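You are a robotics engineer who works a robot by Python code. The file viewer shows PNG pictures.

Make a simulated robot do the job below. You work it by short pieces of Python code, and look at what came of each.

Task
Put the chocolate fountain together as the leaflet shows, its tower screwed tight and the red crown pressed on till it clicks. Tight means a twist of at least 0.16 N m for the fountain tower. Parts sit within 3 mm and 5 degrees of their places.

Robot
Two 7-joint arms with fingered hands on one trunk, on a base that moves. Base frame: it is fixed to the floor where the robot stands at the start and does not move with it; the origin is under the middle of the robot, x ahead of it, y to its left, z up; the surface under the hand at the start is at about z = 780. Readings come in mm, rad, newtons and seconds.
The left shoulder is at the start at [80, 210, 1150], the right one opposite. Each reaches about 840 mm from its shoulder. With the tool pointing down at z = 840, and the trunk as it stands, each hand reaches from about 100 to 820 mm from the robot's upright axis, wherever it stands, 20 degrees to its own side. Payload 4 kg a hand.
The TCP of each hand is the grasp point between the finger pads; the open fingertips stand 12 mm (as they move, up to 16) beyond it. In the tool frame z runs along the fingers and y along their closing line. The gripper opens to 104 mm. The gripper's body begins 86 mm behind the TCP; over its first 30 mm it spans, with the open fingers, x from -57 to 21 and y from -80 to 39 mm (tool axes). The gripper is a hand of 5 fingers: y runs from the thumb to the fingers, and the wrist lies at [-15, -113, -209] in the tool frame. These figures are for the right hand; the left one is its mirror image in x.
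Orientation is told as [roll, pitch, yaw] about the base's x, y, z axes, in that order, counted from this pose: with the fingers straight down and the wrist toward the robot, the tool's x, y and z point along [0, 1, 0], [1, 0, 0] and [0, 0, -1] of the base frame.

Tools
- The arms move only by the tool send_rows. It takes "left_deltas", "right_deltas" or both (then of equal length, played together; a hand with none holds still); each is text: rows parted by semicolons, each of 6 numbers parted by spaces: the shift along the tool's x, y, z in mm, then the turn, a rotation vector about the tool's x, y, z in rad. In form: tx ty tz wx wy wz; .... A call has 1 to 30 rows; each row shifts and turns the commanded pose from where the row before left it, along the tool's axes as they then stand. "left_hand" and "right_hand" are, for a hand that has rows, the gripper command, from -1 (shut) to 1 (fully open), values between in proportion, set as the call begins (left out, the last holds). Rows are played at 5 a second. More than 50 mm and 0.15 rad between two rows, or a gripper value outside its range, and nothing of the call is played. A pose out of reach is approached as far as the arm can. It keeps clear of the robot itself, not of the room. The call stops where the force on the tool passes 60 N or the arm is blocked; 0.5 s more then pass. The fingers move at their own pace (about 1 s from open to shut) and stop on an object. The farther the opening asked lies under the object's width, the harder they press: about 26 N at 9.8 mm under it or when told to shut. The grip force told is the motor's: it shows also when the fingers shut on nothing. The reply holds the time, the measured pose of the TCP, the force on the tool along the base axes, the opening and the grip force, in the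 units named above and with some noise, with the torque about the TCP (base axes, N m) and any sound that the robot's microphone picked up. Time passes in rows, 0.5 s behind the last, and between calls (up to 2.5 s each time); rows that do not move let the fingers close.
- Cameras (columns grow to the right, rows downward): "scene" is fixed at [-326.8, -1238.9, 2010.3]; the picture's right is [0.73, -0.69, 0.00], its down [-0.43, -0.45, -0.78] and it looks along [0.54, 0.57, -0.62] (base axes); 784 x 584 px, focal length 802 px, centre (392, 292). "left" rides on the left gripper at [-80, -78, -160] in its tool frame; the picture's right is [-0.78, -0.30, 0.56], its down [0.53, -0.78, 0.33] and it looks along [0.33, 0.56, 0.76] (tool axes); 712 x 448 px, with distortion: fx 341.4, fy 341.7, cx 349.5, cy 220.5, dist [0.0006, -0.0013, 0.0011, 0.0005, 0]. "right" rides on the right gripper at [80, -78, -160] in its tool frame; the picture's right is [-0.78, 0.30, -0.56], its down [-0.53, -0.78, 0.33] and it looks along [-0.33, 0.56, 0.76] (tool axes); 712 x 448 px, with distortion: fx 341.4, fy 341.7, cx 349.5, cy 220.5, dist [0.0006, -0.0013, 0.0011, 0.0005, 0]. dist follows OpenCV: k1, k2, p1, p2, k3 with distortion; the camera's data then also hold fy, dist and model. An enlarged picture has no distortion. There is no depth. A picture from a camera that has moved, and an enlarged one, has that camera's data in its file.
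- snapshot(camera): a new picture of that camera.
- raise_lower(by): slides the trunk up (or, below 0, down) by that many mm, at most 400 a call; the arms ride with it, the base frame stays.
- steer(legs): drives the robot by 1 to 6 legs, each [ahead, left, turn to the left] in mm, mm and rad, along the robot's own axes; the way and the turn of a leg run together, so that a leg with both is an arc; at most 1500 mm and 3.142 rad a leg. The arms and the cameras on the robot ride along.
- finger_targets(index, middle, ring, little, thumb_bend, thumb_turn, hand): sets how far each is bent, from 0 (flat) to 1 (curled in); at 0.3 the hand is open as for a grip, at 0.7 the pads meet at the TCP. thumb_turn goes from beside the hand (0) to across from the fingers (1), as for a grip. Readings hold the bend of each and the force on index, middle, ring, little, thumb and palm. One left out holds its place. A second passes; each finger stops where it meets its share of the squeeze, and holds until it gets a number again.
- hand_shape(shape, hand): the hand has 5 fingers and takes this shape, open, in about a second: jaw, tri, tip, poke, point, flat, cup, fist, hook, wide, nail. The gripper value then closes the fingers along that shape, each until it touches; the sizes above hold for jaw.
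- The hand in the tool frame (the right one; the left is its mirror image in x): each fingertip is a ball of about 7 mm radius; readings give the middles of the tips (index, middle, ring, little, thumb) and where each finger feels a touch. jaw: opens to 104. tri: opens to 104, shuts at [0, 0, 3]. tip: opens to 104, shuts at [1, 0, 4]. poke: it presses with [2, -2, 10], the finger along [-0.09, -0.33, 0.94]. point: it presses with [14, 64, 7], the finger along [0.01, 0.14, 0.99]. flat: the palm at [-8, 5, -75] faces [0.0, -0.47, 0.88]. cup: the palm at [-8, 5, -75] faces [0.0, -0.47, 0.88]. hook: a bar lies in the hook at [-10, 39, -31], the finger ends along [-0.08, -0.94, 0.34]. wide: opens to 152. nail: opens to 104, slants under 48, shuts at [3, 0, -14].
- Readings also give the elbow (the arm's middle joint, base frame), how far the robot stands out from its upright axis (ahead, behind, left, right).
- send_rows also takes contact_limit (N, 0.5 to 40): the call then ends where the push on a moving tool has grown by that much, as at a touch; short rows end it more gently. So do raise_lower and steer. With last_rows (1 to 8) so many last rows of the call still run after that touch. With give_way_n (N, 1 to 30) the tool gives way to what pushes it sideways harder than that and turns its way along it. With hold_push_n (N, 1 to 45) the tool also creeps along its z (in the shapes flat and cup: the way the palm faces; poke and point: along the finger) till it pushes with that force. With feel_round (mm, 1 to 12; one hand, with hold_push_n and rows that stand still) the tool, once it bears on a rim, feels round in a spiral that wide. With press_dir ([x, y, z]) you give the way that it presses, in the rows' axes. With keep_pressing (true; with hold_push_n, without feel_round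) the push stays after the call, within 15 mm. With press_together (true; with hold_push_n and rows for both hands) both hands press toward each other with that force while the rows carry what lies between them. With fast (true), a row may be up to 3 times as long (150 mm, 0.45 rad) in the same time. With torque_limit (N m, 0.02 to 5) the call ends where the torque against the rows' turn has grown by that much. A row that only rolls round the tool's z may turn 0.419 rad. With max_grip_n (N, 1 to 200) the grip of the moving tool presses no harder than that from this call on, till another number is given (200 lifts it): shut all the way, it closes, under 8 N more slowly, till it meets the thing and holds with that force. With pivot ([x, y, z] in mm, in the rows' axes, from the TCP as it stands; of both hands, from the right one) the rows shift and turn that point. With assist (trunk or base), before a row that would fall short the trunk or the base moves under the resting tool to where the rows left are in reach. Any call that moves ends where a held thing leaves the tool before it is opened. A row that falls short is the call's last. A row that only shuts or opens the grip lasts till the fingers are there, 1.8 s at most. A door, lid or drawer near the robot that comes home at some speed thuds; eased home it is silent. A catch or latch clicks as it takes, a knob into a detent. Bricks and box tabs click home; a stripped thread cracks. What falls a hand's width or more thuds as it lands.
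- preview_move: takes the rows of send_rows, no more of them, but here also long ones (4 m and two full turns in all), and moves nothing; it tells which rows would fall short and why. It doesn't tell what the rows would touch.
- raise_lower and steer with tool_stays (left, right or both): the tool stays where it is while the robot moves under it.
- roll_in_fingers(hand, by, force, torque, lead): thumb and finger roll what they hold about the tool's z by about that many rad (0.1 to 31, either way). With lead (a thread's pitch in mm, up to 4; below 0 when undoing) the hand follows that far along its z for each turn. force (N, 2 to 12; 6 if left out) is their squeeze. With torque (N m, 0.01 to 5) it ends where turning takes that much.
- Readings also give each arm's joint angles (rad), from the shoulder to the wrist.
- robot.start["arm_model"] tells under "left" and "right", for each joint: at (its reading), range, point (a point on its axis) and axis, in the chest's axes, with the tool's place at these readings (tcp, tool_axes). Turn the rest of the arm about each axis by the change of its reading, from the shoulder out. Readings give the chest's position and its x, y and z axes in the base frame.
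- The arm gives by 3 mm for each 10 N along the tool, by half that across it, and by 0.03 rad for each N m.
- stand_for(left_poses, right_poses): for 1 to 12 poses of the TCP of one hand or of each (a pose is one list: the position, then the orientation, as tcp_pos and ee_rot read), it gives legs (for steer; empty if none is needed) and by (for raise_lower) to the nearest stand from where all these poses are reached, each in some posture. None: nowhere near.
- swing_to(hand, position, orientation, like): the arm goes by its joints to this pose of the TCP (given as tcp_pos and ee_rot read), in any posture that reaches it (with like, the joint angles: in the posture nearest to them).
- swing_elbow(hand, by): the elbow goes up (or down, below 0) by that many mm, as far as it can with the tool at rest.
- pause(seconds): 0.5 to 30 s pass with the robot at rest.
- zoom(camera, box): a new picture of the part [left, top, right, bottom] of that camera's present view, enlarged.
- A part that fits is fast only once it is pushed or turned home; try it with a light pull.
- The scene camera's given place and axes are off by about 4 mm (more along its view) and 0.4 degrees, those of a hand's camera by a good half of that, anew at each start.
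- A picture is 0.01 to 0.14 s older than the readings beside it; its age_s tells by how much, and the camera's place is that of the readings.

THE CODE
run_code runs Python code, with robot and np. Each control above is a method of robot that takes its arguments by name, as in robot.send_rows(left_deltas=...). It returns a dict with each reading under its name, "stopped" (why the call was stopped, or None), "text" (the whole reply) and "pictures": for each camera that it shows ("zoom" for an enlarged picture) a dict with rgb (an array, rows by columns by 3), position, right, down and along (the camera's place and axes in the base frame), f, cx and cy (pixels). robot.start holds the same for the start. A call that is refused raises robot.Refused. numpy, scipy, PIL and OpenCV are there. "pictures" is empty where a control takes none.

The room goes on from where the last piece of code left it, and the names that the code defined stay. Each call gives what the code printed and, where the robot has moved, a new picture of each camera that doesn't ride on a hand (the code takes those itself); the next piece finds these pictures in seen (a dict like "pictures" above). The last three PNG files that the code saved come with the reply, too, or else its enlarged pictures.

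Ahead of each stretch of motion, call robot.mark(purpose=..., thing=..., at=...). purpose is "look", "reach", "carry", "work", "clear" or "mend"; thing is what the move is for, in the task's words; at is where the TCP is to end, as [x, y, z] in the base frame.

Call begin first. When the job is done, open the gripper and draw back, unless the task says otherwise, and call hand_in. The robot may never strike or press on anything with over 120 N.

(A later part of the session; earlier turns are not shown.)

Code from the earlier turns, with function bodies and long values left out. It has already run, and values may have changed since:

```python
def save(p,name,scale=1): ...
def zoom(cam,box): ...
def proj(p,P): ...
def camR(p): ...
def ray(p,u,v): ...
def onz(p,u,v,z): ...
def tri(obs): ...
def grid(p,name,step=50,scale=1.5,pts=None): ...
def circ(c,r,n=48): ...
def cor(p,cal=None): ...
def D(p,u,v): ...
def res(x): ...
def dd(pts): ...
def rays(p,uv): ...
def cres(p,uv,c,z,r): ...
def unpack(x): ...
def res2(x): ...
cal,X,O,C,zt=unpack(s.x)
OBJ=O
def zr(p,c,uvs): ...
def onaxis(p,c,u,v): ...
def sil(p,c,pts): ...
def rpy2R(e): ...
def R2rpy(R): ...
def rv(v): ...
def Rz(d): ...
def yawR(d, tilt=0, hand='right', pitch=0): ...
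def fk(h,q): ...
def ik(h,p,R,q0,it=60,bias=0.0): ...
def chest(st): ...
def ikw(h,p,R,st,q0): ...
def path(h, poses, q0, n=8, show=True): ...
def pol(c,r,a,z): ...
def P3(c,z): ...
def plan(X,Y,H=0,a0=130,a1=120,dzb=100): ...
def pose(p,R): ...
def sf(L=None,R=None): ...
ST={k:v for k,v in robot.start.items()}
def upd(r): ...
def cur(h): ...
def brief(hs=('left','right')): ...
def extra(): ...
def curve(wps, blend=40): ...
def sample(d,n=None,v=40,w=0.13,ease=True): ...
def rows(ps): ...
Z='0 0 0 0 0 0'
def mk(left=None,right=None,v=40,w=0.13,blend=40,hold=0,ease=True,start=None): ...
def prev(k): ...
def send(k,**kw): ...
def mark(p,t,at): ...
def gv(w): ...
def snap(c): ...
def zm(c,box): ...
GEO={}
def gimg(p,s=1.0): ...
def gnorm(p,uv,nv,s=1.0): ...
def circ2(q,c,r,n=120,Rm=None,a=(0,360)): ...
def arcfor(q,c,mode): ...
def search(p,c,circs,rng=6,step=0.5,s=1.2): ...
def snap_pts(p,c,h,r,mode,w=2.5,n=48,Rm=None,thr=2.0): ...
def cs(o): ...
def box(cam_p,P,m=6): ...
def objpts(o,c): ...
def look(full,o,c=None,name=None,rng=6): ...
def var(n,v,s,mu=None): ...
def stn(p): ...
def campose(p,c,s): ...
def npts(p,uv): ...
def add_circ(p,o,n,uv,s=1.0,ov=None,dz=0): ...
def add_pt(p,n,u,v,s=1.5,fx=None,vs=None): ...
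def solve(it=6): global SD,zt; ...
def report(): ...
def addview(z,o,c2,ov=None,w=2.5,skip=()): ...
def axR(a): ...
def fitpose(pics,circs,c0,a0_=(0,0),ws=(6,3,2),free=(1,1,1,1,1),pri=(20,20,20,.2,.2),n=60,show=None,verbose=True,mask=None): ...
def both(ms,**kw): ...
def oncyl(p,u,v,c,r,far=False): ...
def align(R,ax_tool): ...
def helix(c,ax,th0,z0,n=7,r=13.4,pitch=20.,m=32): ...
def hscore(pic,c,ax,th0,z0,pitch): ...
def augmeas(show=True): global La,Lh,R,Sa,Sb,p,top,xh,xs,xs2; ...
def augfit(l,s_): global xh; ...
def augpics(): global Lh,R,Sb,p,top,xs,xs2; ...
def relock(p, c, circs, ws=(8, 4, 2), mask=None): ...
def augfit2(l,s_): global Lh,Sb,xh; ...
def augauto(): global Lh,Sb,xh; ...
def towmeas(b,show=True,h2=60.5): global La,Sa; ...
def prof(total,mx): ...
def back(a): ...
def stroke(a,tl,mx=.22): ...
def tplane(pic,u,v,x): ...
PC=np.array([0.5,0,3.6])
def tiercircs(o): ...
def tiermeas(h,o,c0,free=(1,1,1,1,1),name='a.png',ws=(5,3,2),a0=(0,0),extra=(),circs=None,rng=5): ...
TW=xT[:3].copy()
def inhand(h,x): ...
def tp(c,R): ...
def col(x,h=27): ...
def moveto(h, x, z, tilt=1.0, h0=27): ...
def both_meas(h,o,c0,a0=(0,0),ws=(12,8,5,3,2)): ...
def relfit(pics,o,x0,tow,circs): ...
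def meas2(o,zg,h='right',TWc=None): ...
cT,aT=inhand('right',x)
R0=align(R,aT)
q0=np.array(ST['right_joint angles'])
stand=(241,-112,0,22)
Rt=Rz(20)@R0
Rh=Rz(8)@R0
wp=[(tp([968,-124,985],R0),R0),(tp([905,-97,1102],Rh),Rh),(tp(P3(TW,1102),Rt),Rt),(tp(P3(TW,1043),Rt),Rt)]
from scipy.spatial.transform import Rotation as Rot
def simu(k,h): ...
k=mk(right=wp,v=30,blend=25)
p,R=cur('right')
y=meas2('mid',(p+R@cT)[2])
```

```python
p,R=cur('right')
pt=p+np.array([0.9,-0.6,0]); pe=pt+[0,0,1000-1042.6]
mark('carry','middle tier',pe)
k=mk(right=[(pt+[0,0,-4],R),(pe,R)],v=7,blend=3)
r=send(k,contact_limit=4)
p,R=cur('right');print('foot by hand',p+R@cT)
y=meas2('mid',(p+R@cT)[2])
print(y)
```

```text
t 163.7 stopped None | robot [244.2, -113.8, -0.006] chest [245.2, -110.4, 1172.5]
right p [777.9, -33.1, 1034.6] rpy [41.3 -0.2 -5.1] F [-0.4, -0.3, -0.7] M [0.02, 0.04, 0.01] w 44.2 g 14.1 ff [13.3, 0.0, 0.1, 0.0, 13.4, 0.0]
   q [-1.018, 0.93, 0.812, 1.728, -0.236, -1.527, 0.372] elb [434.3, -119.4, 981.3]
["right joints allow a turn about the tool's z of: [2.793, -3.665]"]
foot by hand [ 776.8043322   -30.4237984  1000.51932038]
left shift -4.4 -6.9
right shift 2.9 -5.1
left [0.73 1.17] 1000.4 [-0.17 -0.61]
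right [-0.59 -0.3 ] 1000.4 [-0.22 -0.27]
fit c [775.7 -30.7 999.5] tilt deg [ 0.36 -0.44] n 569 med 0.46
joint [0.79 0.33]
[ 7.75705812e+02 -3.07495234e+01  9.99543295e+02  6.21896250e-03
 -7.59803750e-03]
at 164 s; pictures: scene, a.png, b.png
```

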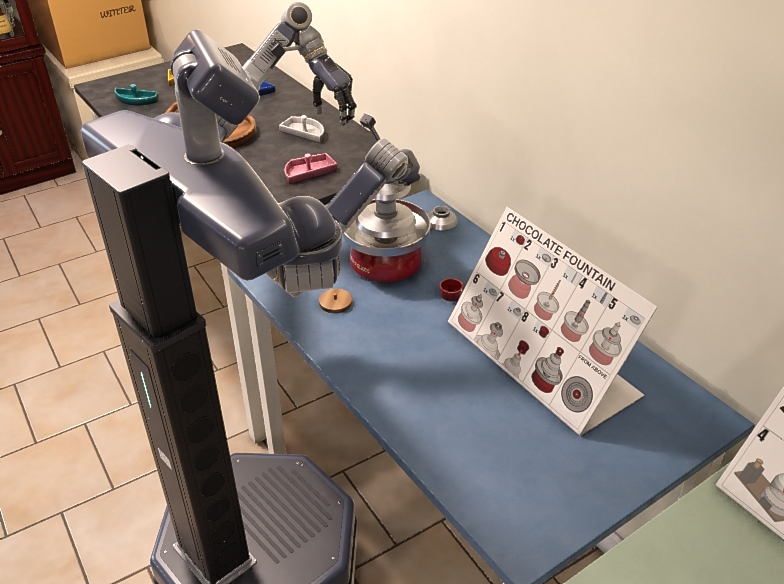

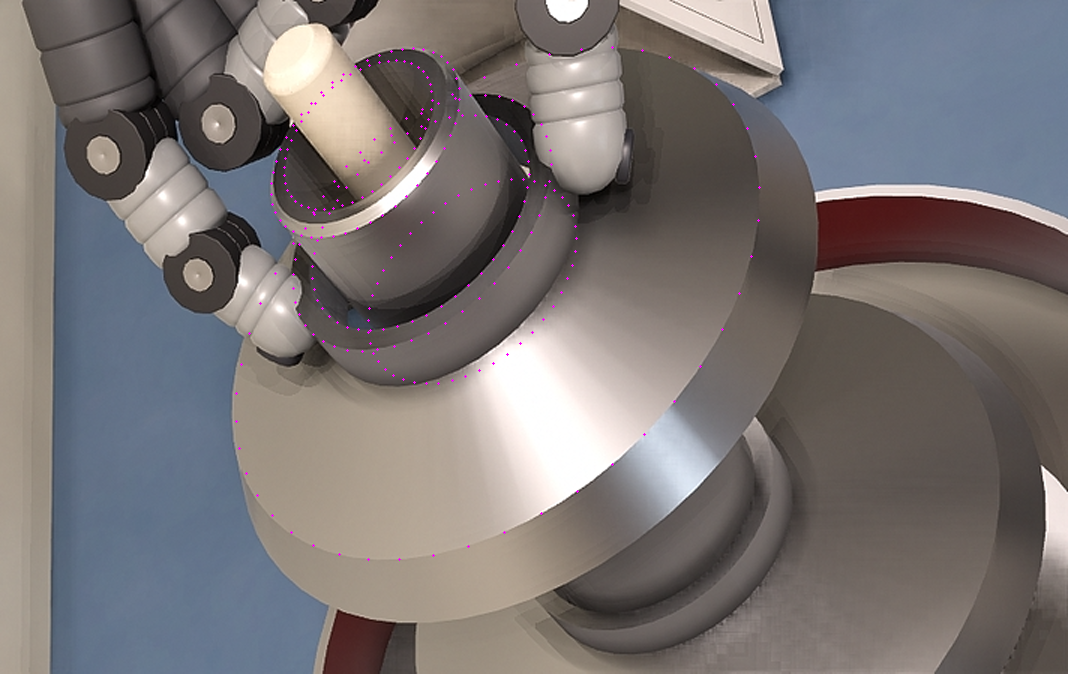

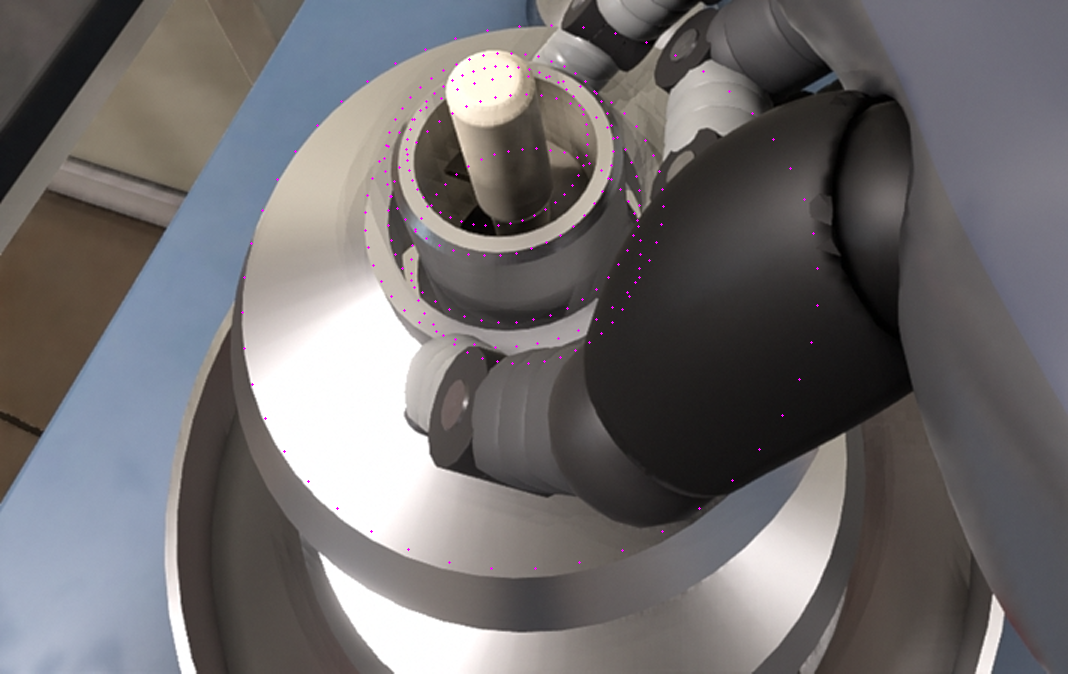

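```python
p,R=cur('right')
pt=p+np.array([-0.6,-0.4,0]); pe=pt+[0,0,948.5-1000.3]
mark('carry','middle tier',pe)
k=mk(right=[(pt+[0,0,-2],R),(pe,R)],v=3.2,blend=1,ease=False)
r=send(k,contact_limit=4)
p,R=cur('right');print('foot by hand',p+R@cT)
y=meas2('mid',(p+R@cT)[2])
print(y)
```

```text
t 167.4 stopped None | robot [244.2, -113.8, -0.006] chest [244.8, -110.5, 1172.6]
right p [776.5, -33.6, 983.0] rpy [41.4 -0.3 -5.1] F [-0.5, -1.6, 0.8] M [-0.04, 0.1, 0.0] w 44.1 g 14.2 ff [13.6, 0.0, 0.0, 0.1, 13.8, 0.1]
   q [-1.054, 0.791, 0.873, 1.723, -0.143, -1.403, 0.372] elb [408.5, -133.5, 950.7]
["right joints allow a turn about the tool's z of: [2.967, -3.491]"]
foot by hand [775.44430963 -30.85895003 948.92321276]
left shift -1.9 -6.2
right shift 4.1 5.3
left [ 0.71 -0.19] 949.2 [ 0.55 -0.84]
right [0.01 0.12] 952.1 [-0.22 -0.24]
fit c [775.3 -30.5 950.3] tilt deg [ 0.47 -0.52] n 561 med 0.3
joint [0.47 0.54]
[ 7.75330486e+02 -3.05065735e+01  9.50330697e+02  8.29024220e-03
 -9.14275146e-03]
at 167 s; pictures: scene, a.png, b.png
```

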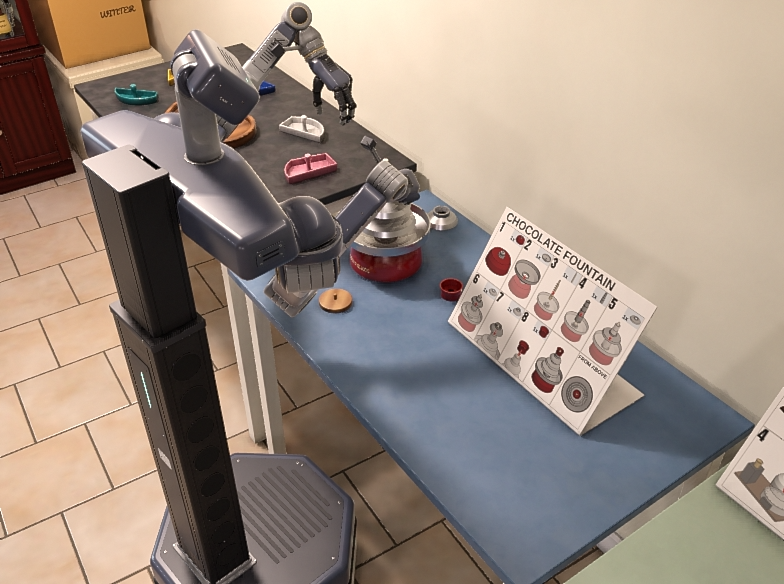

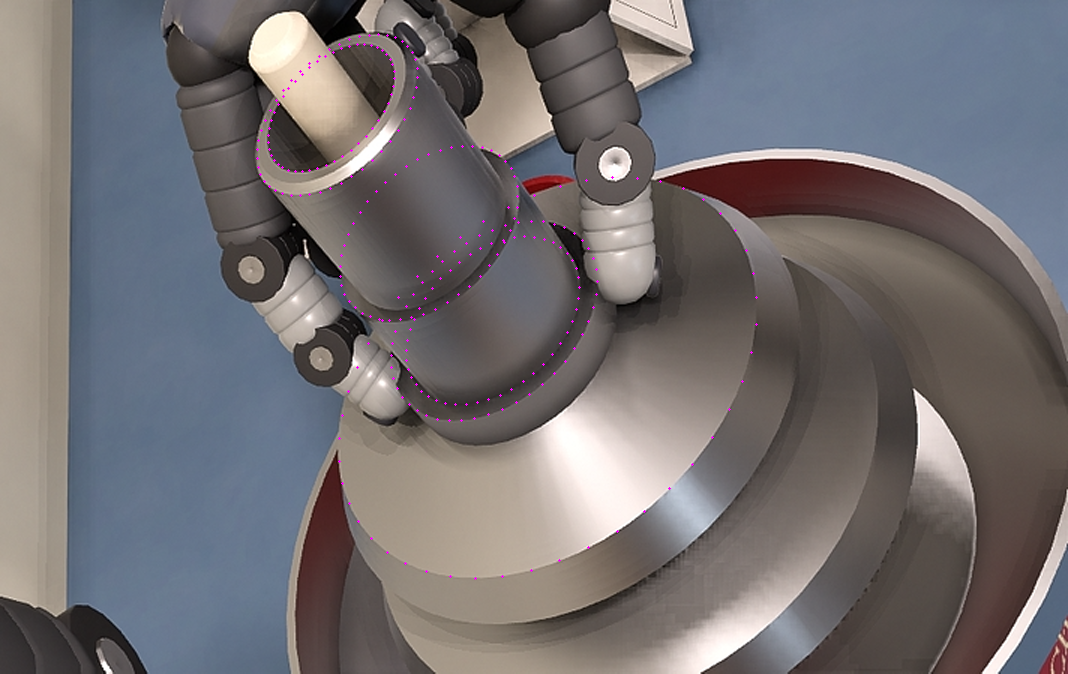

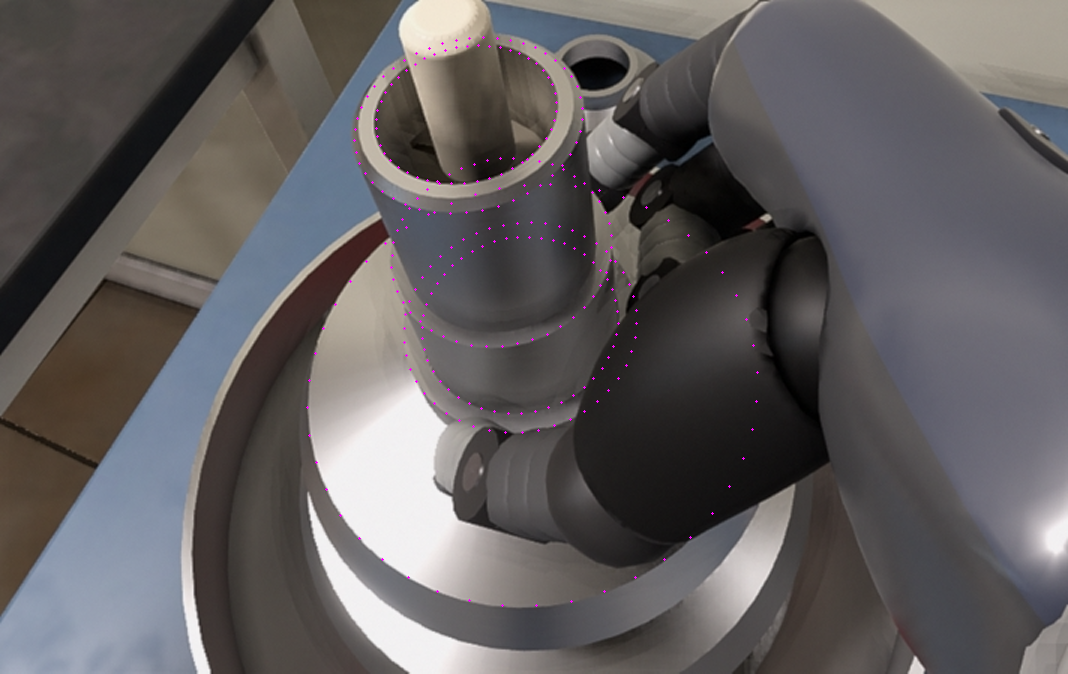

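```python
p,R=cur('right')
mark('work','middle tier',p+[0,0,-1.5])
r=send(mk(right=[(p+[0,0,-2.0],R)],v=1.0,ease=False),contact_limit=3)
p,R=cur('right')
mark('clear','middle tier',p)
r=send({'right_deltas':Z},right_hand=gv(72))
print(r['right_fingertips'])
y=meas2('mid',950.3)
print(y)
```

```text
t 168.4 stopped stopped in row 2 (right hand): the force on the tool changed by as much as was asked; the commanded pose now lies on the row's line, as far along as the tool got | robot [244.1, -113.8, -0.006] chest [244.7, -110.5, 1172.5]
right p [776.3, -33.6, 983.2] rpy [41.2 -0.1 -5.2] F [0.0, -0.3, 0.7] M [-0.02, 0.05, 0.01] w 44.0 g 14.1 ff [13.4, 0.0, 0.1, 0.0, 14.2, 0.0]
   q [-1.052, 0.794, 0.869, 1.721, -0.147, -1.408, 0.374] elb [412.2, -134.6, 950.7]
["right joints allow a turn about the tool's z of: [2.967, -3.491]", "stopped in row 2 (right hand): the force on the tool changed by as much as was asked; the commanded pose now lies on the row's line, as far along as the tool got"]
t 169.9 stopped None | robot [244.2, -113.8, -0.006] chest [245.0, -110.5, 1172.5]
right p [776.3, -33.8, 984.5] rpy [41.2 -0.2 -5.2] F [0.8, 0.0, -0.8] M [-0.02, 0.01, 0.04] w 72.9 g 0.2 ff [0.0, 0.1, 0.0, 0.0, 0.0, 0.1]
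   q [-1.056, 0.789, 0.871, 1.724, -0.145, -1.405, 0.375] elb [409.0, -137.8, 952.3]
["right joints allow a turn about the tool's z of: [2.967, -3.491]"]
[[0.7, 43.2, 3.2], [-8.9, -3.9, -47.3], [-25.5, -7.8, -56.1], [-36.6, -7.3, -63.2], [-0.3, -44.4, 2.6]]
left shift -2.4 -5.8
right shift 7.7 -1.7
left [ 0.29 -0.06] 949.4 [ 0.18 -0.53]
right [-0.87  0.56] 951.5 [-0.09 -0.55]
fit c [774.8 -30.  950.5] tilt deg [ 0.47 -0.8 ] n 564 med 0.4
joint [-0.08  0.87]
[ 7.74776828e+02 -3.00411855e+01  9.50527456e+02  8.24091895e-03
 -1.40113980e-02]
at 170 s; pictures: scene, a.png, b.png
```

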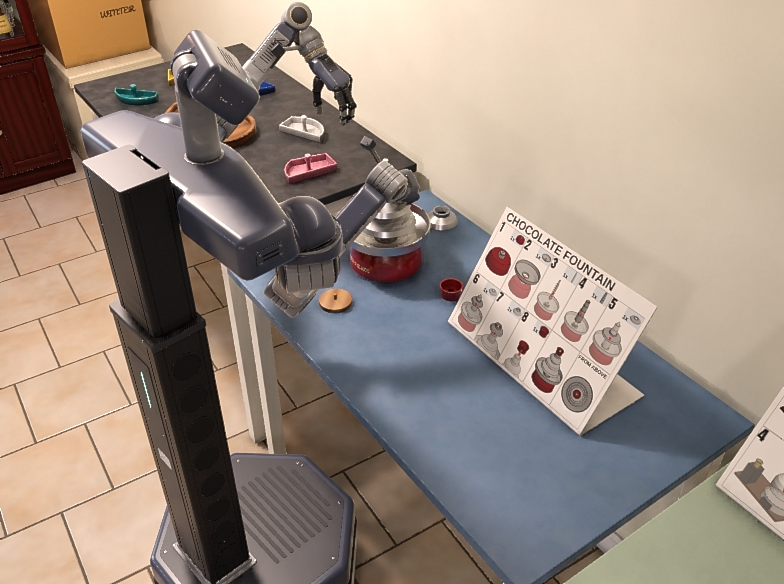

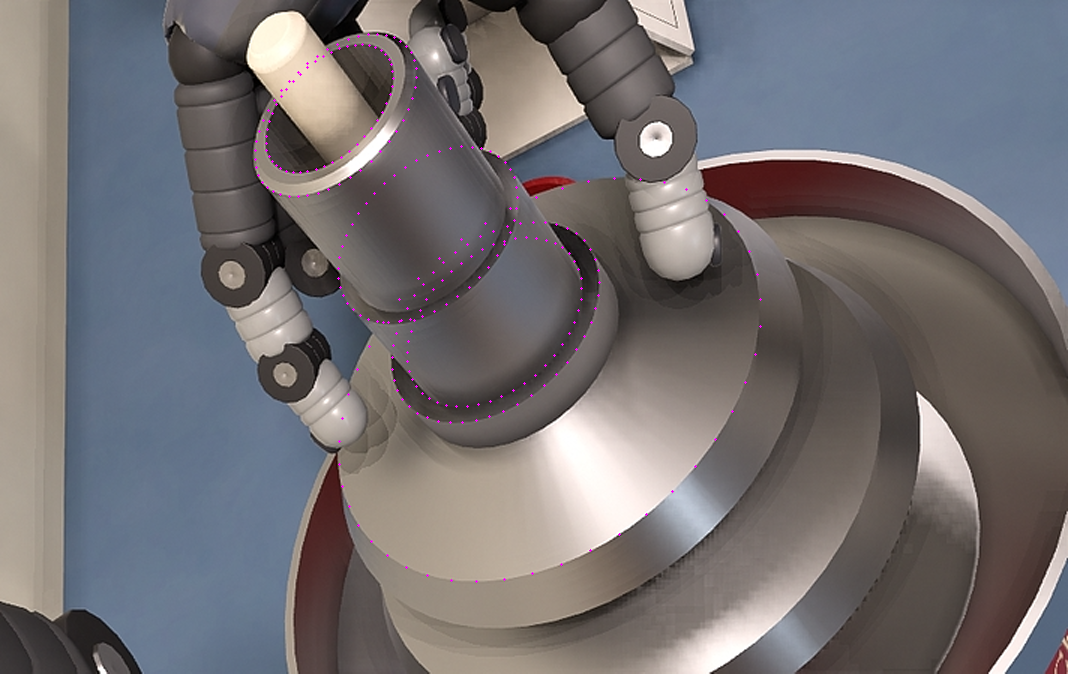

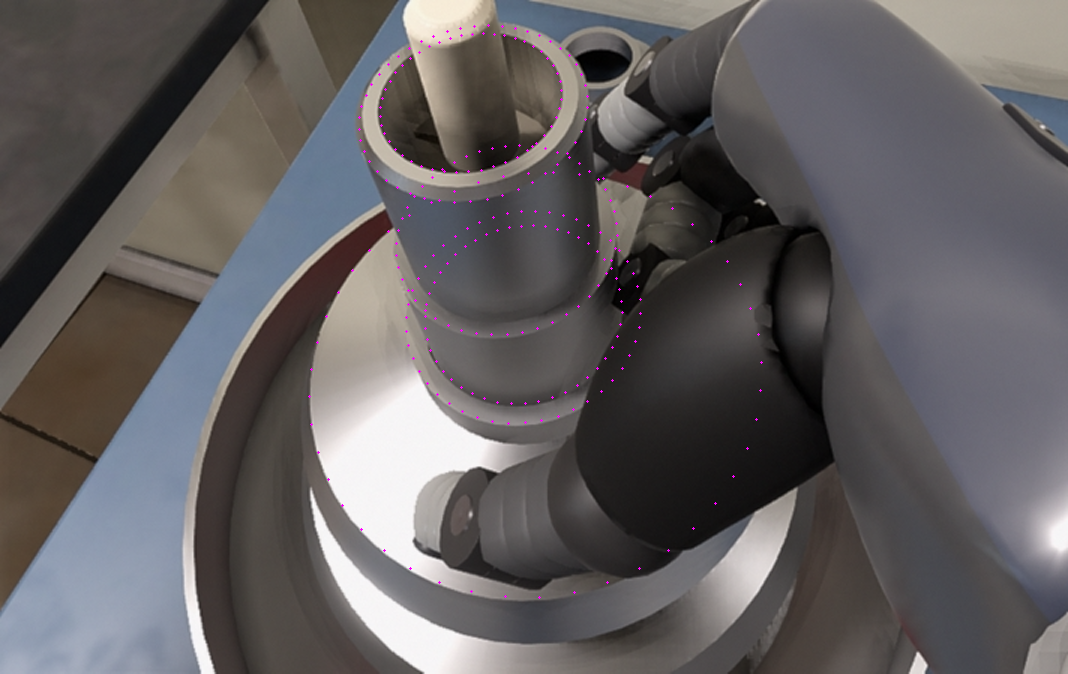

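```python
PCL=PC*np.array([-1,1,1])
for yw,tl in ((15,41),(10,41),(20,41),(5,44)):
    RS=yawR(yw,tl,'left'); gs=P3(OBJ['small'],zt+30.6)-RS@PCL
    pl,Rl=cur('left')
    print(yw,tl,np.round(gs,1),'cam',np.round(gs+RS@[-80,-78,-160]))
    Ro=yawR(yw-10,tl,'left')
    path('left',[('now',pl,Rl,stand),('hov',gs+[0,0,45],RS,stand),('grasp',gs,RS,stand),('up',gs+[-20,0,200],RS,stand),('over',P3(TW,1135),Ro,stand),('seat',P3(TW,1029),Ro,stand)],ST['left_joint angles'])
RC=yawR(-10,0); gc=P3(OBJ['crown'],797)
p,R=cur('right')
path('right',[('now',p,R,stand),('out',p+[-5,-60,20],R,stand),('hov',gc+[0,0,60],RC,stand),('g',gc,RC,stand),('up',gc+[0,30,300],RC,stand),('over',P3(TW,1110),RC,stand),('seat',P3(TW,1060),RC,stand)],ST['right_joint angles']);
```

```text
15 41 [1011.6    6.3  812.9] cam [925.  29. 986.]
l hov err 0/0 [ 0.24  1.06 -0.77  0.56  1.09 -0.64  0.41] elb [ 568.  173. 1014.] wr [ 864.  121. 1006.]
l grasp err 0/0 [ 0.18  1.04 -0.71  0.4   1.21 -0.55  0.21] elb [ 569.  156. 1008.] wr [864. 121. 961.]
l up err 0/0 [ 0.37  1.22 -0.81  0.91  0.96 -0.97  0.76] elb [ 577.  211. 1056.] wr [ 844.  121. 1161.]
l over err 0/0 [ 0.62  1.22 -0.75  1.79  1.08 -1.51  1.13] elb [ 541.  270. 1055.] wr [ 649.  107. 1283.]
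l seat err 0/0 [ 0.72  0.9  -0.92  1.86  0.9  -1.34  1.01] elb [485. 261. 977.] wr [ 649.  107. 1177.]
10 41 [1011.9    6.4  812.9] cam [927.  37. 986.]
l hov err 0/0 [ 0.22  1.1  -0.72  0.44  1.25 -0.68  0.17] elb [ 576.  167. 1025.] wr [ 874.  133. 1006.]
l grasp err 0/0 [ 0.14  1.11 -0.63  0.24  1.37 -0.61 -0.07] elb [ 581.  146. 1024.] wr [874. 133. 961.]
l up err 0/0 [ 0.36  1.25 -0.81  0.84  1.1  -0.97  0.6 ] elb [ 580.  211. 1065.] wr [ 854.  133. 1161.]
l over err 0/0 [ 0.65  1.23 -0.76  1.74  1.18 -1.47  1.03] elb [ 538.  277. 1060.] wr [ 662.  117. 1283.]
l seat err 0/0 [ 0.74  0.93 -0.93  1.81  1.01 -1.31  0.9 ] elb [486. 268. 985.] wr [ 662.  117. 1177.]
20 41 [1011.4    6.2  812.9] cam [923.  21. 986.]
l hov err 0/0 [ 0.26  1.02 -0.8   0.65  0.9  -0.62  0.65] elb [ 561.  176. 1005.] wr [ 854.  107. 1006.]
l grasp err 0/0 [ 0.2   1.   -0.77  0.5   1.01 -0.51  0.5 ] elb [561. 161. 999.] wr [854. 107. 961.]
l up err 0/0 [ 0.36  1.19 -0.79  0.98  0.82 -0.99  0.91] elb [ 574.  207. 1047.] wr [ 834.  107. 1161.]
l over err 0/0 [ 0.58  1.19 -0.72  1.83  0.97 -1.57  1.22] elb [ 545.  259. 1048.] wr [ 637.   95. 1283.]
l seat err 0/0 [ 0.69  0.87 -0.9   1.91  0.78 -1.38  1.1 ] elb [485. 250. 969.] wr [ 637.   95. 1177.]
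5 44 [1012.1    6.5  812.7] cam [930.  53. 983.]
l hov err 0/0 [ 0.17  1.17 -0.63  0.24  1.45 -0.74 -0.14] elb [ 588.  155. 1041.] wr [885. 152. 998.]
l grasp err 5/5 [ 0.1   1.18 -0.57  0.03  1.6  -0.69 -0.38] elb [ 592.  137. 1044.] wr [879. 150. 954.]
l up err 0/0 [ 0.37  1.27 -0.83  0.74  1.3  -0.96  0.41] elb [ 582.  214. 1072.] wr [ 865.  152. 1153.]
l over err 0/0 [ 0.7   1.25 -0.82  1.69  1.33 -1.37  0.94] elb [ 528.  291. 1065.] wr [ 676.  134. 1275.]
l seat err 0/0 [ 0.79  0.96 -0.98  1.75  1.18 -1.23  0.79] elb [481. 281. 992.] wr [ 676.  134. 1169.]
r out err 0/0 [-0.94  0.81  0.9   1.83 -0.08 -1.58  0.26] elb [ 433. -144.  956.] wr [ 644. -232. 1152.]
r hov err 0/0 [-0.78  0.59  0.75  1.61 -0.5  -1.39  0.08] elb [ 426. -203.  916.] wr [ 684. -233. 1066.]
r g err 0/0 [-0.8   0.49  0.78  1.52 -0.45 -1.23  0.16] elb [ 403. -220.  901.] wr [ 684. -233. 1006.]
r up err 0/0 [-0.68  1.22  0.5   1.54 -0.81 -1.88 -0.07] elb [ 533. -141. 1054.] wr [ 684. -203. 1306.]
r over err 0/0 [-0.94  1.32  0.38  1.21 -0.92 -1.84  0.37] elb [ 486.  -86. 1082.] wr [ 661.  -26. 1319.]
r seat err 0/0 [-0.96  1.19  0.41  1.27 -0.89 -1.78  0.4 ] elb [ 472.  -94. 1045.] wr [ 661.  -26. 1269.]
at 170 s; pictures: none, as the robot has not moved
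```

```python
RS=yawR(17,41,'left'); gs=P3(OBJ['small'],zt+30.6)-RS@PCL
pl,Rl=cur('left'); p,R=cur('right')
def slerp(A,B,s): return rv(Rot.from_matrix(B@A.T).as_rotvec()*s)@A
wl=[(np.array([945,85,985.]),slerp(Rl,RS,0.72)),(gs+[-4,6,80],RS),(gs+[0,0,42],RS)]
wr=[(p+[-5,-55,14],R),(np.array([788,-200,975.]),slerp(R,RC,0.75)),(gc+[0,3,100],RC),(gc+[0,0,65],RC)]
k=mk(left=wl,right=wr,v=30,w=0.12,blend=30)
prev(k)
for (a,A),(b,B) in zip(simu(k,'left'),simu(k,'right')): print(np.round(a),np.round(a+A@[-80,-78,-160]),'|',np.round(b),np.round(b+B@[80,-78,-160]),np.round(b+B@[-58,20,-80]))
```

```text
{'left_deltas': 18, 'right_deltas': 18}
every row is in reach
left fingertips at the last pose, as now bent (base frame): [[1053.0, 9.0, 858.0], [1049.0, 21.0, 847.0], [988.0, 57.0, 880.0], [983.0, 69.0, 878.0], [973.0, -7.0, 852.0]]
right fingertips at the last pose, as now bent (base frame): [[843.0, -245.0, 858.0], [795.0, -246.0, 909.0], [789.0, -261.0, 918.0], [786.0, -273.0, 925.0], [757.0, -230.0, 859.0]]
[ 804.  183. 1097.] [ 712.  245. 1258.] | [776. -41. 986.] [ 693.  -79. 1159.] [ 787. -139. 1008.]
[ 815.  175. 1089.] [ 721.  235. 1249.] | [774. -55. 990.] [ 692.  -93. 1163.] [ 785. -153. 1012.]
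[ 828.  166. 1078.] [ 733.  223. 1238.] | [773. -73. 994.] [ 691. -110. 1167.] [ 784. -171. 1017.]
[ 842.  157. 1067.] [ 745.  210. 1228.] | [773. -92. 996.] [ 691. -123. 1170.] [ 784. -189. 1021.]
[ 856.  147. 1056.] [ 757.  197. 1217.] | [ 774. -109.  994.] [ 694. -129. 1171.] [ 785. -204. 1026.]
[ 869.  138. 1045.] [ 770.  185. 1207.] | [ 777. -124.  991.] [ 698. -131. 1169.] [ 787. -217. 1029.]
[ 883.  128. 1034.] [ 783.  172. 1197.] | [ 779. -140.  988.] [ 702. -132. 1167.] [ 789. -229. 1032.]
[ 896.  119. 1024.] [ 797.  159. 1187.] | [ 781. -155.  985.] [ 706. -133. 1164.] [ 791. -241. 1036.]
[ 910.  109. 1013.] [ 811.  146. 1177.] | [ 783. -170.  981.] [ 711. -135. 1159.] [ 793. -252. 1038.]
[ 924.  100. 1002.] [ 825.  134. 1167.] | [ 786. -185.  978.] [ 715. -137. 1153.] [ 795. -263. 1041.]
[937.  90. 991.] [ 840.  121. 1157.] | [ 788. -199.  968.] [ 720. -138. 1140.] [ 798. -273. 1036.]
[951.  77. 975.] [ 856.  105. 1143.] | [ 791. -210.  953.] [ 724. -139. 1122.] [ 800. -280. 1025.]
[966.  61. 954.] [ 872.   86. 1124.] | [ 793. -217.  936.] [ 728. -140. 1103.] [ 803. -285. 1011.]
[980.  45. 934.] [ 888.   68. 1104.] | [ 796. -225.  919.] [ 731. -141. 1083.] [ 805. -289.  996.]
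[994.  28. 913.] [ 904.   50. 1085.] | [ 797. -231.  902.] [ 734. -142. 1064.] [ 807. -293.  981.]
[1006.   14.  889.] [ 917.   34. 1062.] | [ 799. -235.  884.] [ 736. -143. 1044.] [ 808. -296.  964.]
[1010.    8.  867.] [ 923.   28. 1040.] | [ 799. -237.  869.] [ 736. -144. 1029.] [ 808. -297.  949.]
[1012.    6.  855.] [ 924.   26. 1028.] | [ 799. -237.  862.] [ 736. -145. 1022.] [ 808. -298.  942.]
at 170 s; pictures: scene
```

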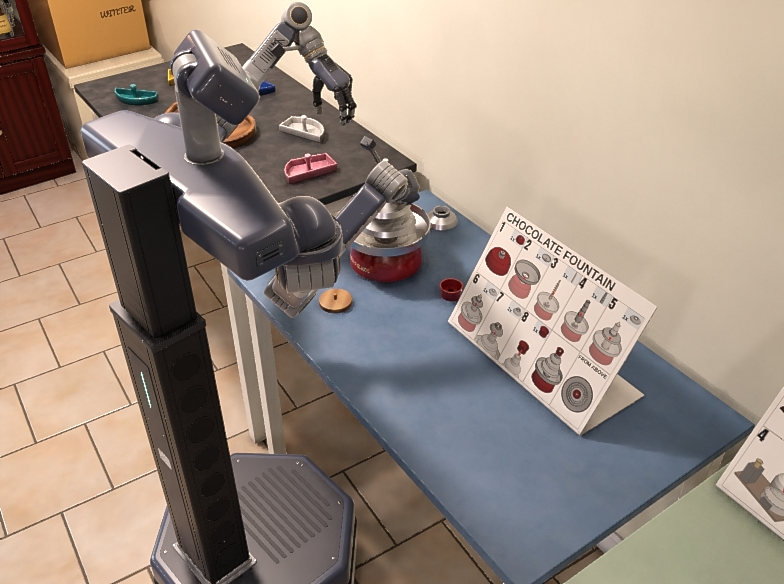

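```python
L=np.linspace([722,-302,783],[869,-324,1044],14)
Fl=snap('left');Fs=snap('scene')
grid(cor(Fl),'a.png',0,1.5,[L,circ(P3(OBJ['crown'],zt+30),28)])
zs=zm('scene',[400,170,600,320])
grid(cor(zs),'b.png',0,1.5,[L,circ(P3(OBJ['crown'],zt+30),28)])
```

```text
at 170 s; pictures: a.png, b.png
```

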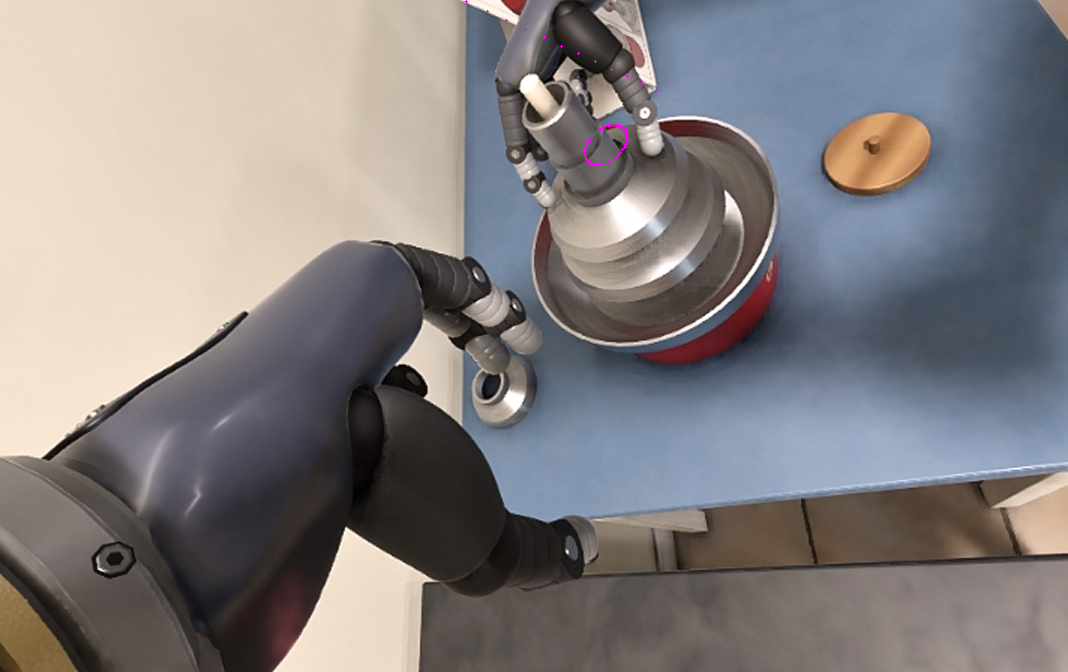

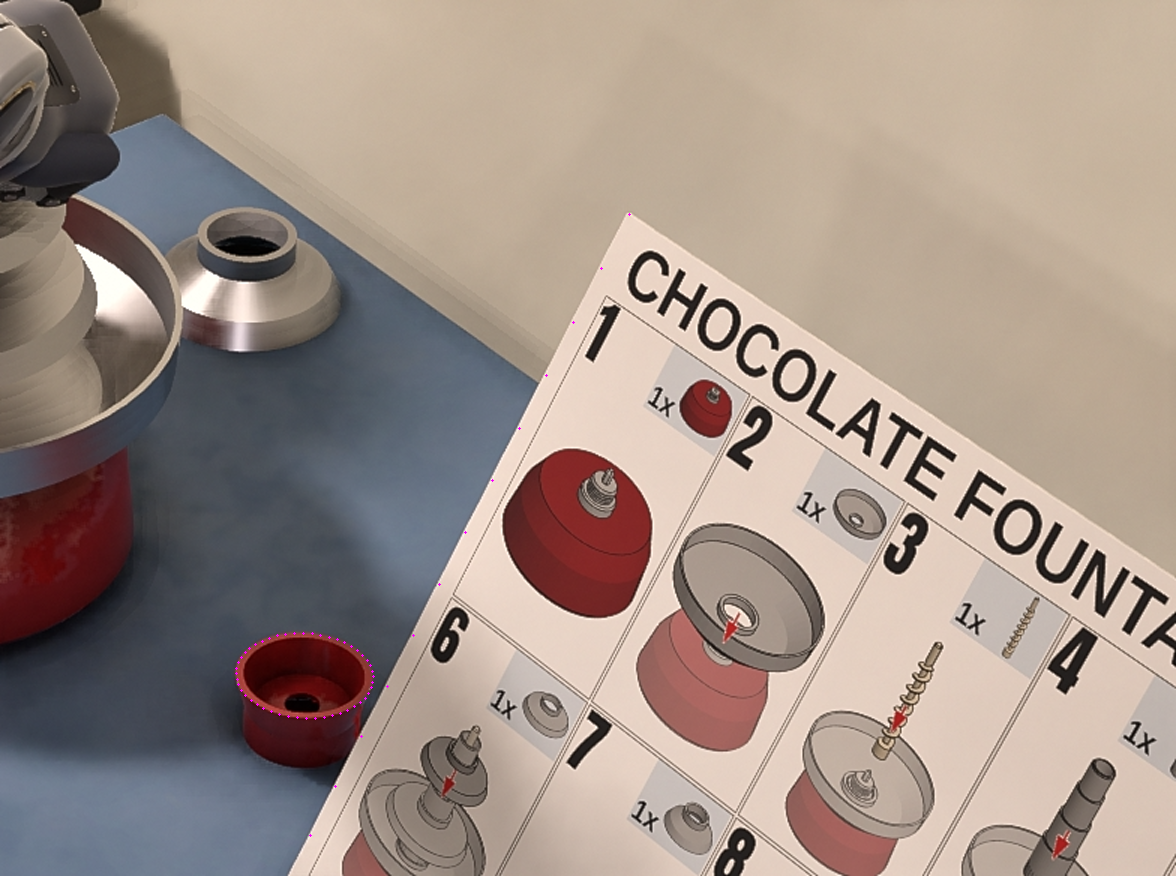

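```python
mark('reach','small tier',gs+[0,0,42])
r=upd(robot.hand_shape(shape='tip',hand='left'))
wr=[(p+[-5,-55,14],R),(np.array([788,-195,975.]),slerp(R,RC,0.75)),(gc+[0,10,100],RC),(gc+[0,5,62],RC)]
k=mk(left=wl,right=wr,v=30,w=0.12,blend=30)
r=send(k,left_hand=gv(68))
x,z=tiermeas('left','small',P3(OBJ['small'],zt),free=(1,1,0,0,0))
print(x)
Fr=snap('right');grid(cor(Fr),'b.png',0,1.5,[L,circ(P3(OBJ['crown'],zt+30),28)])
```

```text
t 174.9 stopped None | robot [244.2, -113.8, -0.006] chest [244.3, -112.5, 1172.9]
left p [1012.5, 6.8, 854.8] rpy [-40.7  -0.2  17.1] F [-0.9, 0.1, 0.7] M [0.0, -0.02, 0.03] w 69.9 g 0.1 ff [0.0, 0.0, 0.0, 0.0, 0.0, 0.0]
   q [0.267, 1.049, -0.822, 0.609, 1.026, -0.614, 0.531] elb [563.1, 178.7, 1011.7]
right p [799.4, -234.0, 857.1] rpy [ 0.2  0.1 -9.6] F [-0.2, -0.4, -0.9] M [-0.01, 0.01, 0.0] w 72.9 g 0.0 ff [0.0, 0.0, 0.0, 0.0, 0.0, 0.0]
   q [-0.728, 0.583, 0.663, 1.609, -0.463, -1.412, 0.112] elb [427.2, -212.5, 912.4]
["left joints allow a turn about the tool's z of: [0.0, -0.873]", "right joints allow a turn about the tool's z of: [2.269, -2.793]"]
fit c [1012.1    4.5  779.9] tilt deg [ 0. -0.] n 197 med 0.38
pinch pt in tool [27.2 -1.1 34.8] axis in tool [-0.652  0.003 -0.758]
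[ 1.01213702e+03  4.53921106e+00  7.79891921e+02  1.11668420e-07
 -3.37425899e-08]
at 175 s; pictures: scene, a.png, b.png
```

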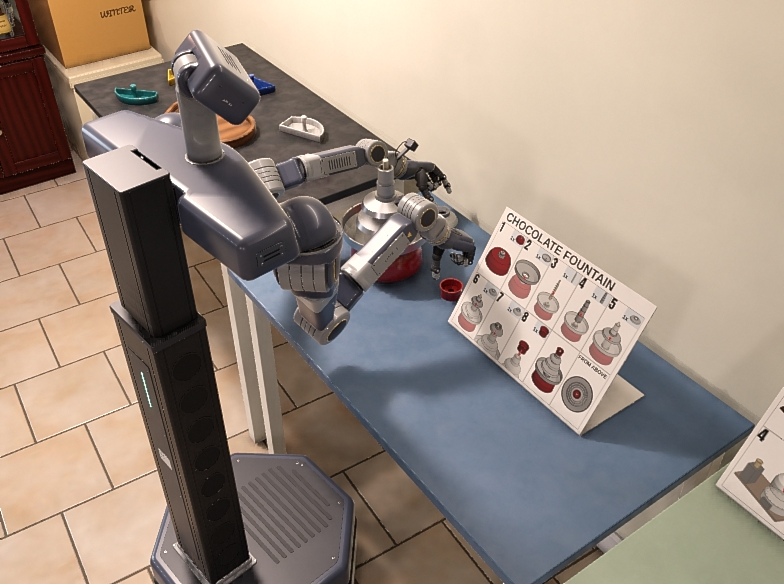

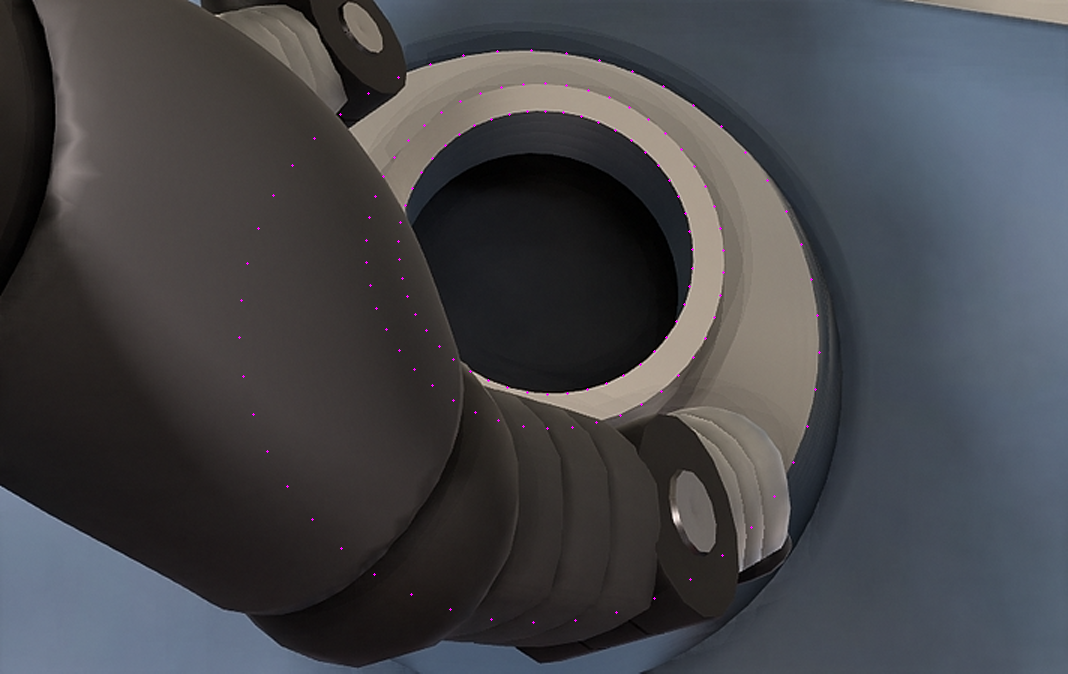

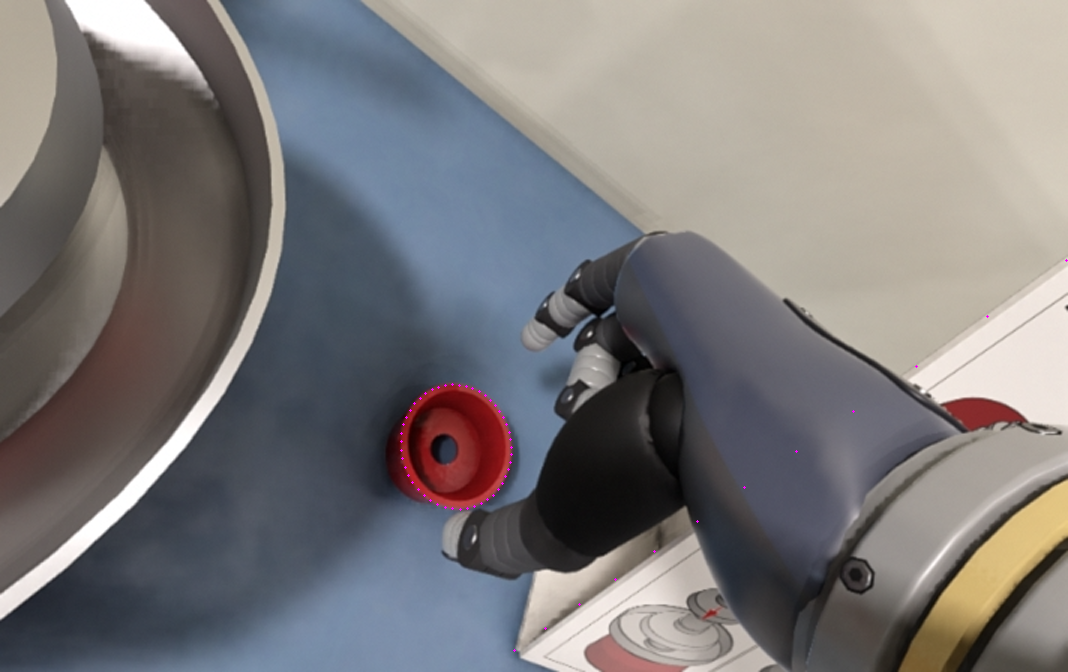

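```python
OBJ['small']=x[:2].copy()
mark('reach','red crown',cur('right')[0])
r=upd(robot.hand_shape(shape='tri',hand='right')); brief(['right']); print(r['right_fingertips'])
print(cs('crown'))
c0=P3(OBJ['crown'],zt)
CC=[(30,28,None),(30,24.95,None)]
print(tiercircs('small'))
Fr=snap('right');z=zm('right',box(Fr,np.vstack([circ(c0+[0,0,30],33),circ(c0,28)])))
grid(cor(z),'a.png',0,1.5,[circ(c0+[0,0,h],r) for h,r in GEO['crown'].values()])
```

```text
t 175.8 stopped None | robot [244.2, -113.8, -0.006] chest [244.3, -112.5, 1172.9]
right p [799.5, -234.1, 857.6] rpy [ 0.2 -0.1 -9.6] F [0.3, -0.1, 0.5] M [0.0, 0.0, -0.01] w 96.9 g 0.2 ff [0.0, 0.1, 0.0, 0.1, 0.0, 0.1]
   q [-0.728, 0.583, 0.663, 1.611, -0.464, -1.412, 0.112] elb [425.6, -211.8, 913.7]
[[8.9, 57.4, 2.5], [-9.0, 56.2, 4.1], [-24.6, -6.7, -55.4], [-36.9, -7.6, -62.2], [-0.6, -59.0, 2.1]]
[(np.float64(29.97090838902734), np.float64(27.982074859496006), 'all'), (np.float64(29.984828248180442), np.float64(24.948899545247265), 'all'), (np.float64(2.2178898413253666e-05), np.float64(23.912650897764205), 'near')]
[(np.float64(33.9227266453682), np.float64(22.96407302717874), 'all'), (np.float64(33.931856063206126), np.float64(18.884337279663313), 'all'), (np.float64(11.973152951027723), np.float64(39.95831311434504), 'all')]
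at 176 s; pictures: scene, a.png
```

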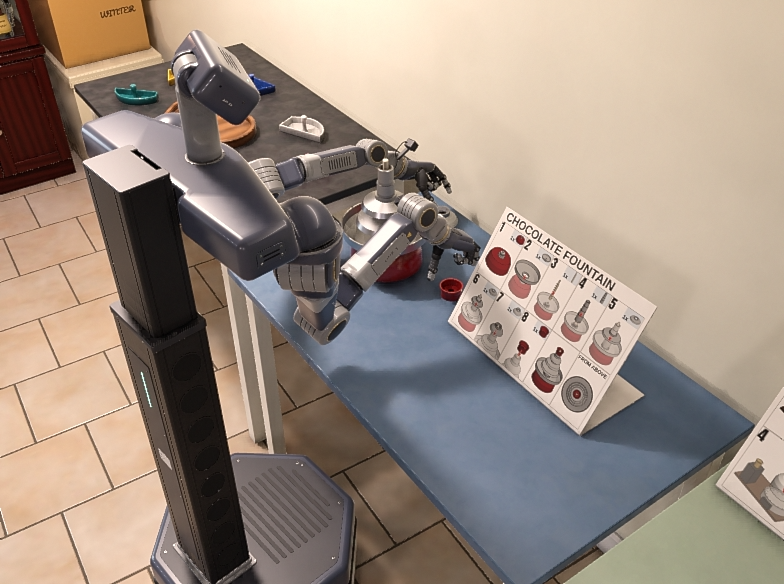

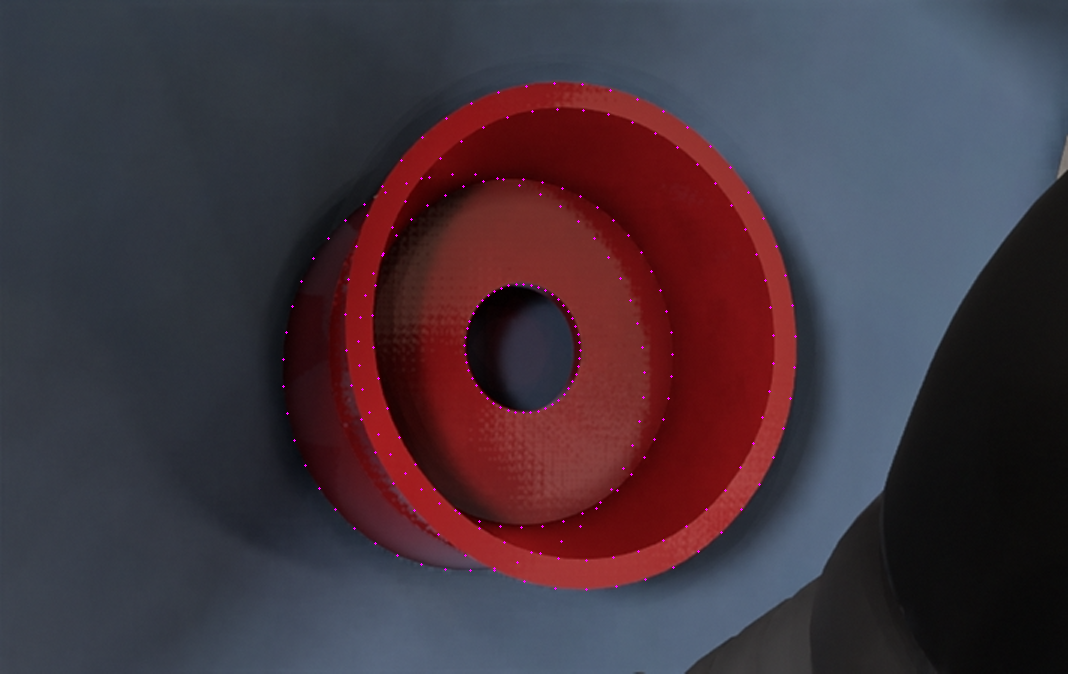

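```python
xc=fitpose([z],cs('crown')+[(14.3,7.45,'all')],c0,(0,0),ws=(5,3,2),free=(1,1,0,0,0),n=100)
OBJ['crown']=xc[:2].copy()
gs=P3(OBJ['small'],zt+30.4)-RS@PCL
gc=P3(OBJ['crown'],zt+16.5)
mark('reach','small tier',gs)
k=mk(left=[(gs,RS)],right=[(gc+[0,0,42],RC),(gc,RC)],v=12,blend=10)
r=send(k,left_hand=gv(62),right_hand=gv(76),contact_limit=6)
x,z=tiermeas('left','small',P3(OBJ['small'],zt),free=(1,1,1,0,0))
print(x, r['left_fingertips'])
CRC=cs('crown')+[(14.3,7.45,'all')]
def crmeas(c0,free=(1,1,1,1,1),name='b.png',h='right',rng=4,a0=(0,0)):
    c0=np.array(c0,float)
    F=snap(h);z=zm(h,box(F,np.vstack([circ(c0+[0,0,30],36),circ(c0,34)])))
    if rng: c0,sc=search(z,c0,CRC,rng,0.25)
    x=fitpose([z],CRC,c0,a0,ws=(5,3,2),free=free,show=[name],n=100)
    p,R=cur('right');ax=axR(x[3:])[:,2];print('crown foot in tool',np.round(R.T@(x[:3]-p),1),'axis in tool',np.round(R.T@ax,3));return x,z
xc,zc=crmeas(P3(OBJ['crown'],zt),free=(1,1,1,0,0)); print(r['right_fingertips'])
```

```text
fit c [ 798.8 -237.5  779.9] tilt deg [0. 0.] n 383 med 0.32
t 179.1 stopped None | robot [244.2, -113.8, -0.006] chest [244.2, -112.6, 1172.4]
left p [1010.4, 5.2, 812.7] rpy [-41.3   0.1  17. ] F [-0.3, -1.0, -0.3] M [-0.01, -0.01, -0.02] w 63.3 g 0.0 ff [0.1, 0.0, 0.0, 0.0, 0.0, 0.1]
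   q [0.218, 1.012, -0.768, 0.489, 1.121, -0.532, 0.367] elb [560.8, 163.1, 1002.9]
right p [798.8, -236.8, 799.2] rpy [ -0.4   0.3 -10.1] F [0.7, 0.1, -0.2] M [0.01, -0.02, -0.02] w 74.3 g 0.0 ff [0.0, 0.1, 0.1, 0.1, 0.0, 0.1]
   q [-0.759, 0.485, 0.709, 1.518, -0.44, -1.251, 0.178] elb [403.6, -223.3, 900.2]
["left joints allow a turn about the tool's z of: [0.0, -0.698]", "right joints allow a turn about the tool's z of: [2.094, -2.618]"]
fit c [1013.6    4.2  779.3] tilt deg [-0. -0.] n 254 med 0.2
pinch pt in tool [0.3 2.8 3.2] axis in tool [-0.659 -0.002 -0.752]
[ 1.01364408e+03  4.24208537e+00  7.79297371e+02 -5.95573683e-08
 -1.66465922e-08] [[-0.5, 38.6, 4.1], [9.0, -4.1, -47.6], [24.5, -7.4, -55.6], [36.5, -8.1, -61.9], [0.0, -38.9, 2.5]]
fit c [ 798.8 -238.1  781.3] tilt deg [ 0. -0.] n 336 med 0.23
crown foot in tool [-1.2  0.3 18. ] axis in tool [-0.007 -0.005 -1.   ]
[[9.2, 45.0, 3.7], [-8.2, 44.6, 4.4], [-24.6, -6.7, -55.4], [-36.1, -7.8, -62.4], [-0.3, -45.8, 3.1]]
at 179 s; pictures: scene, a.png, b.png
```

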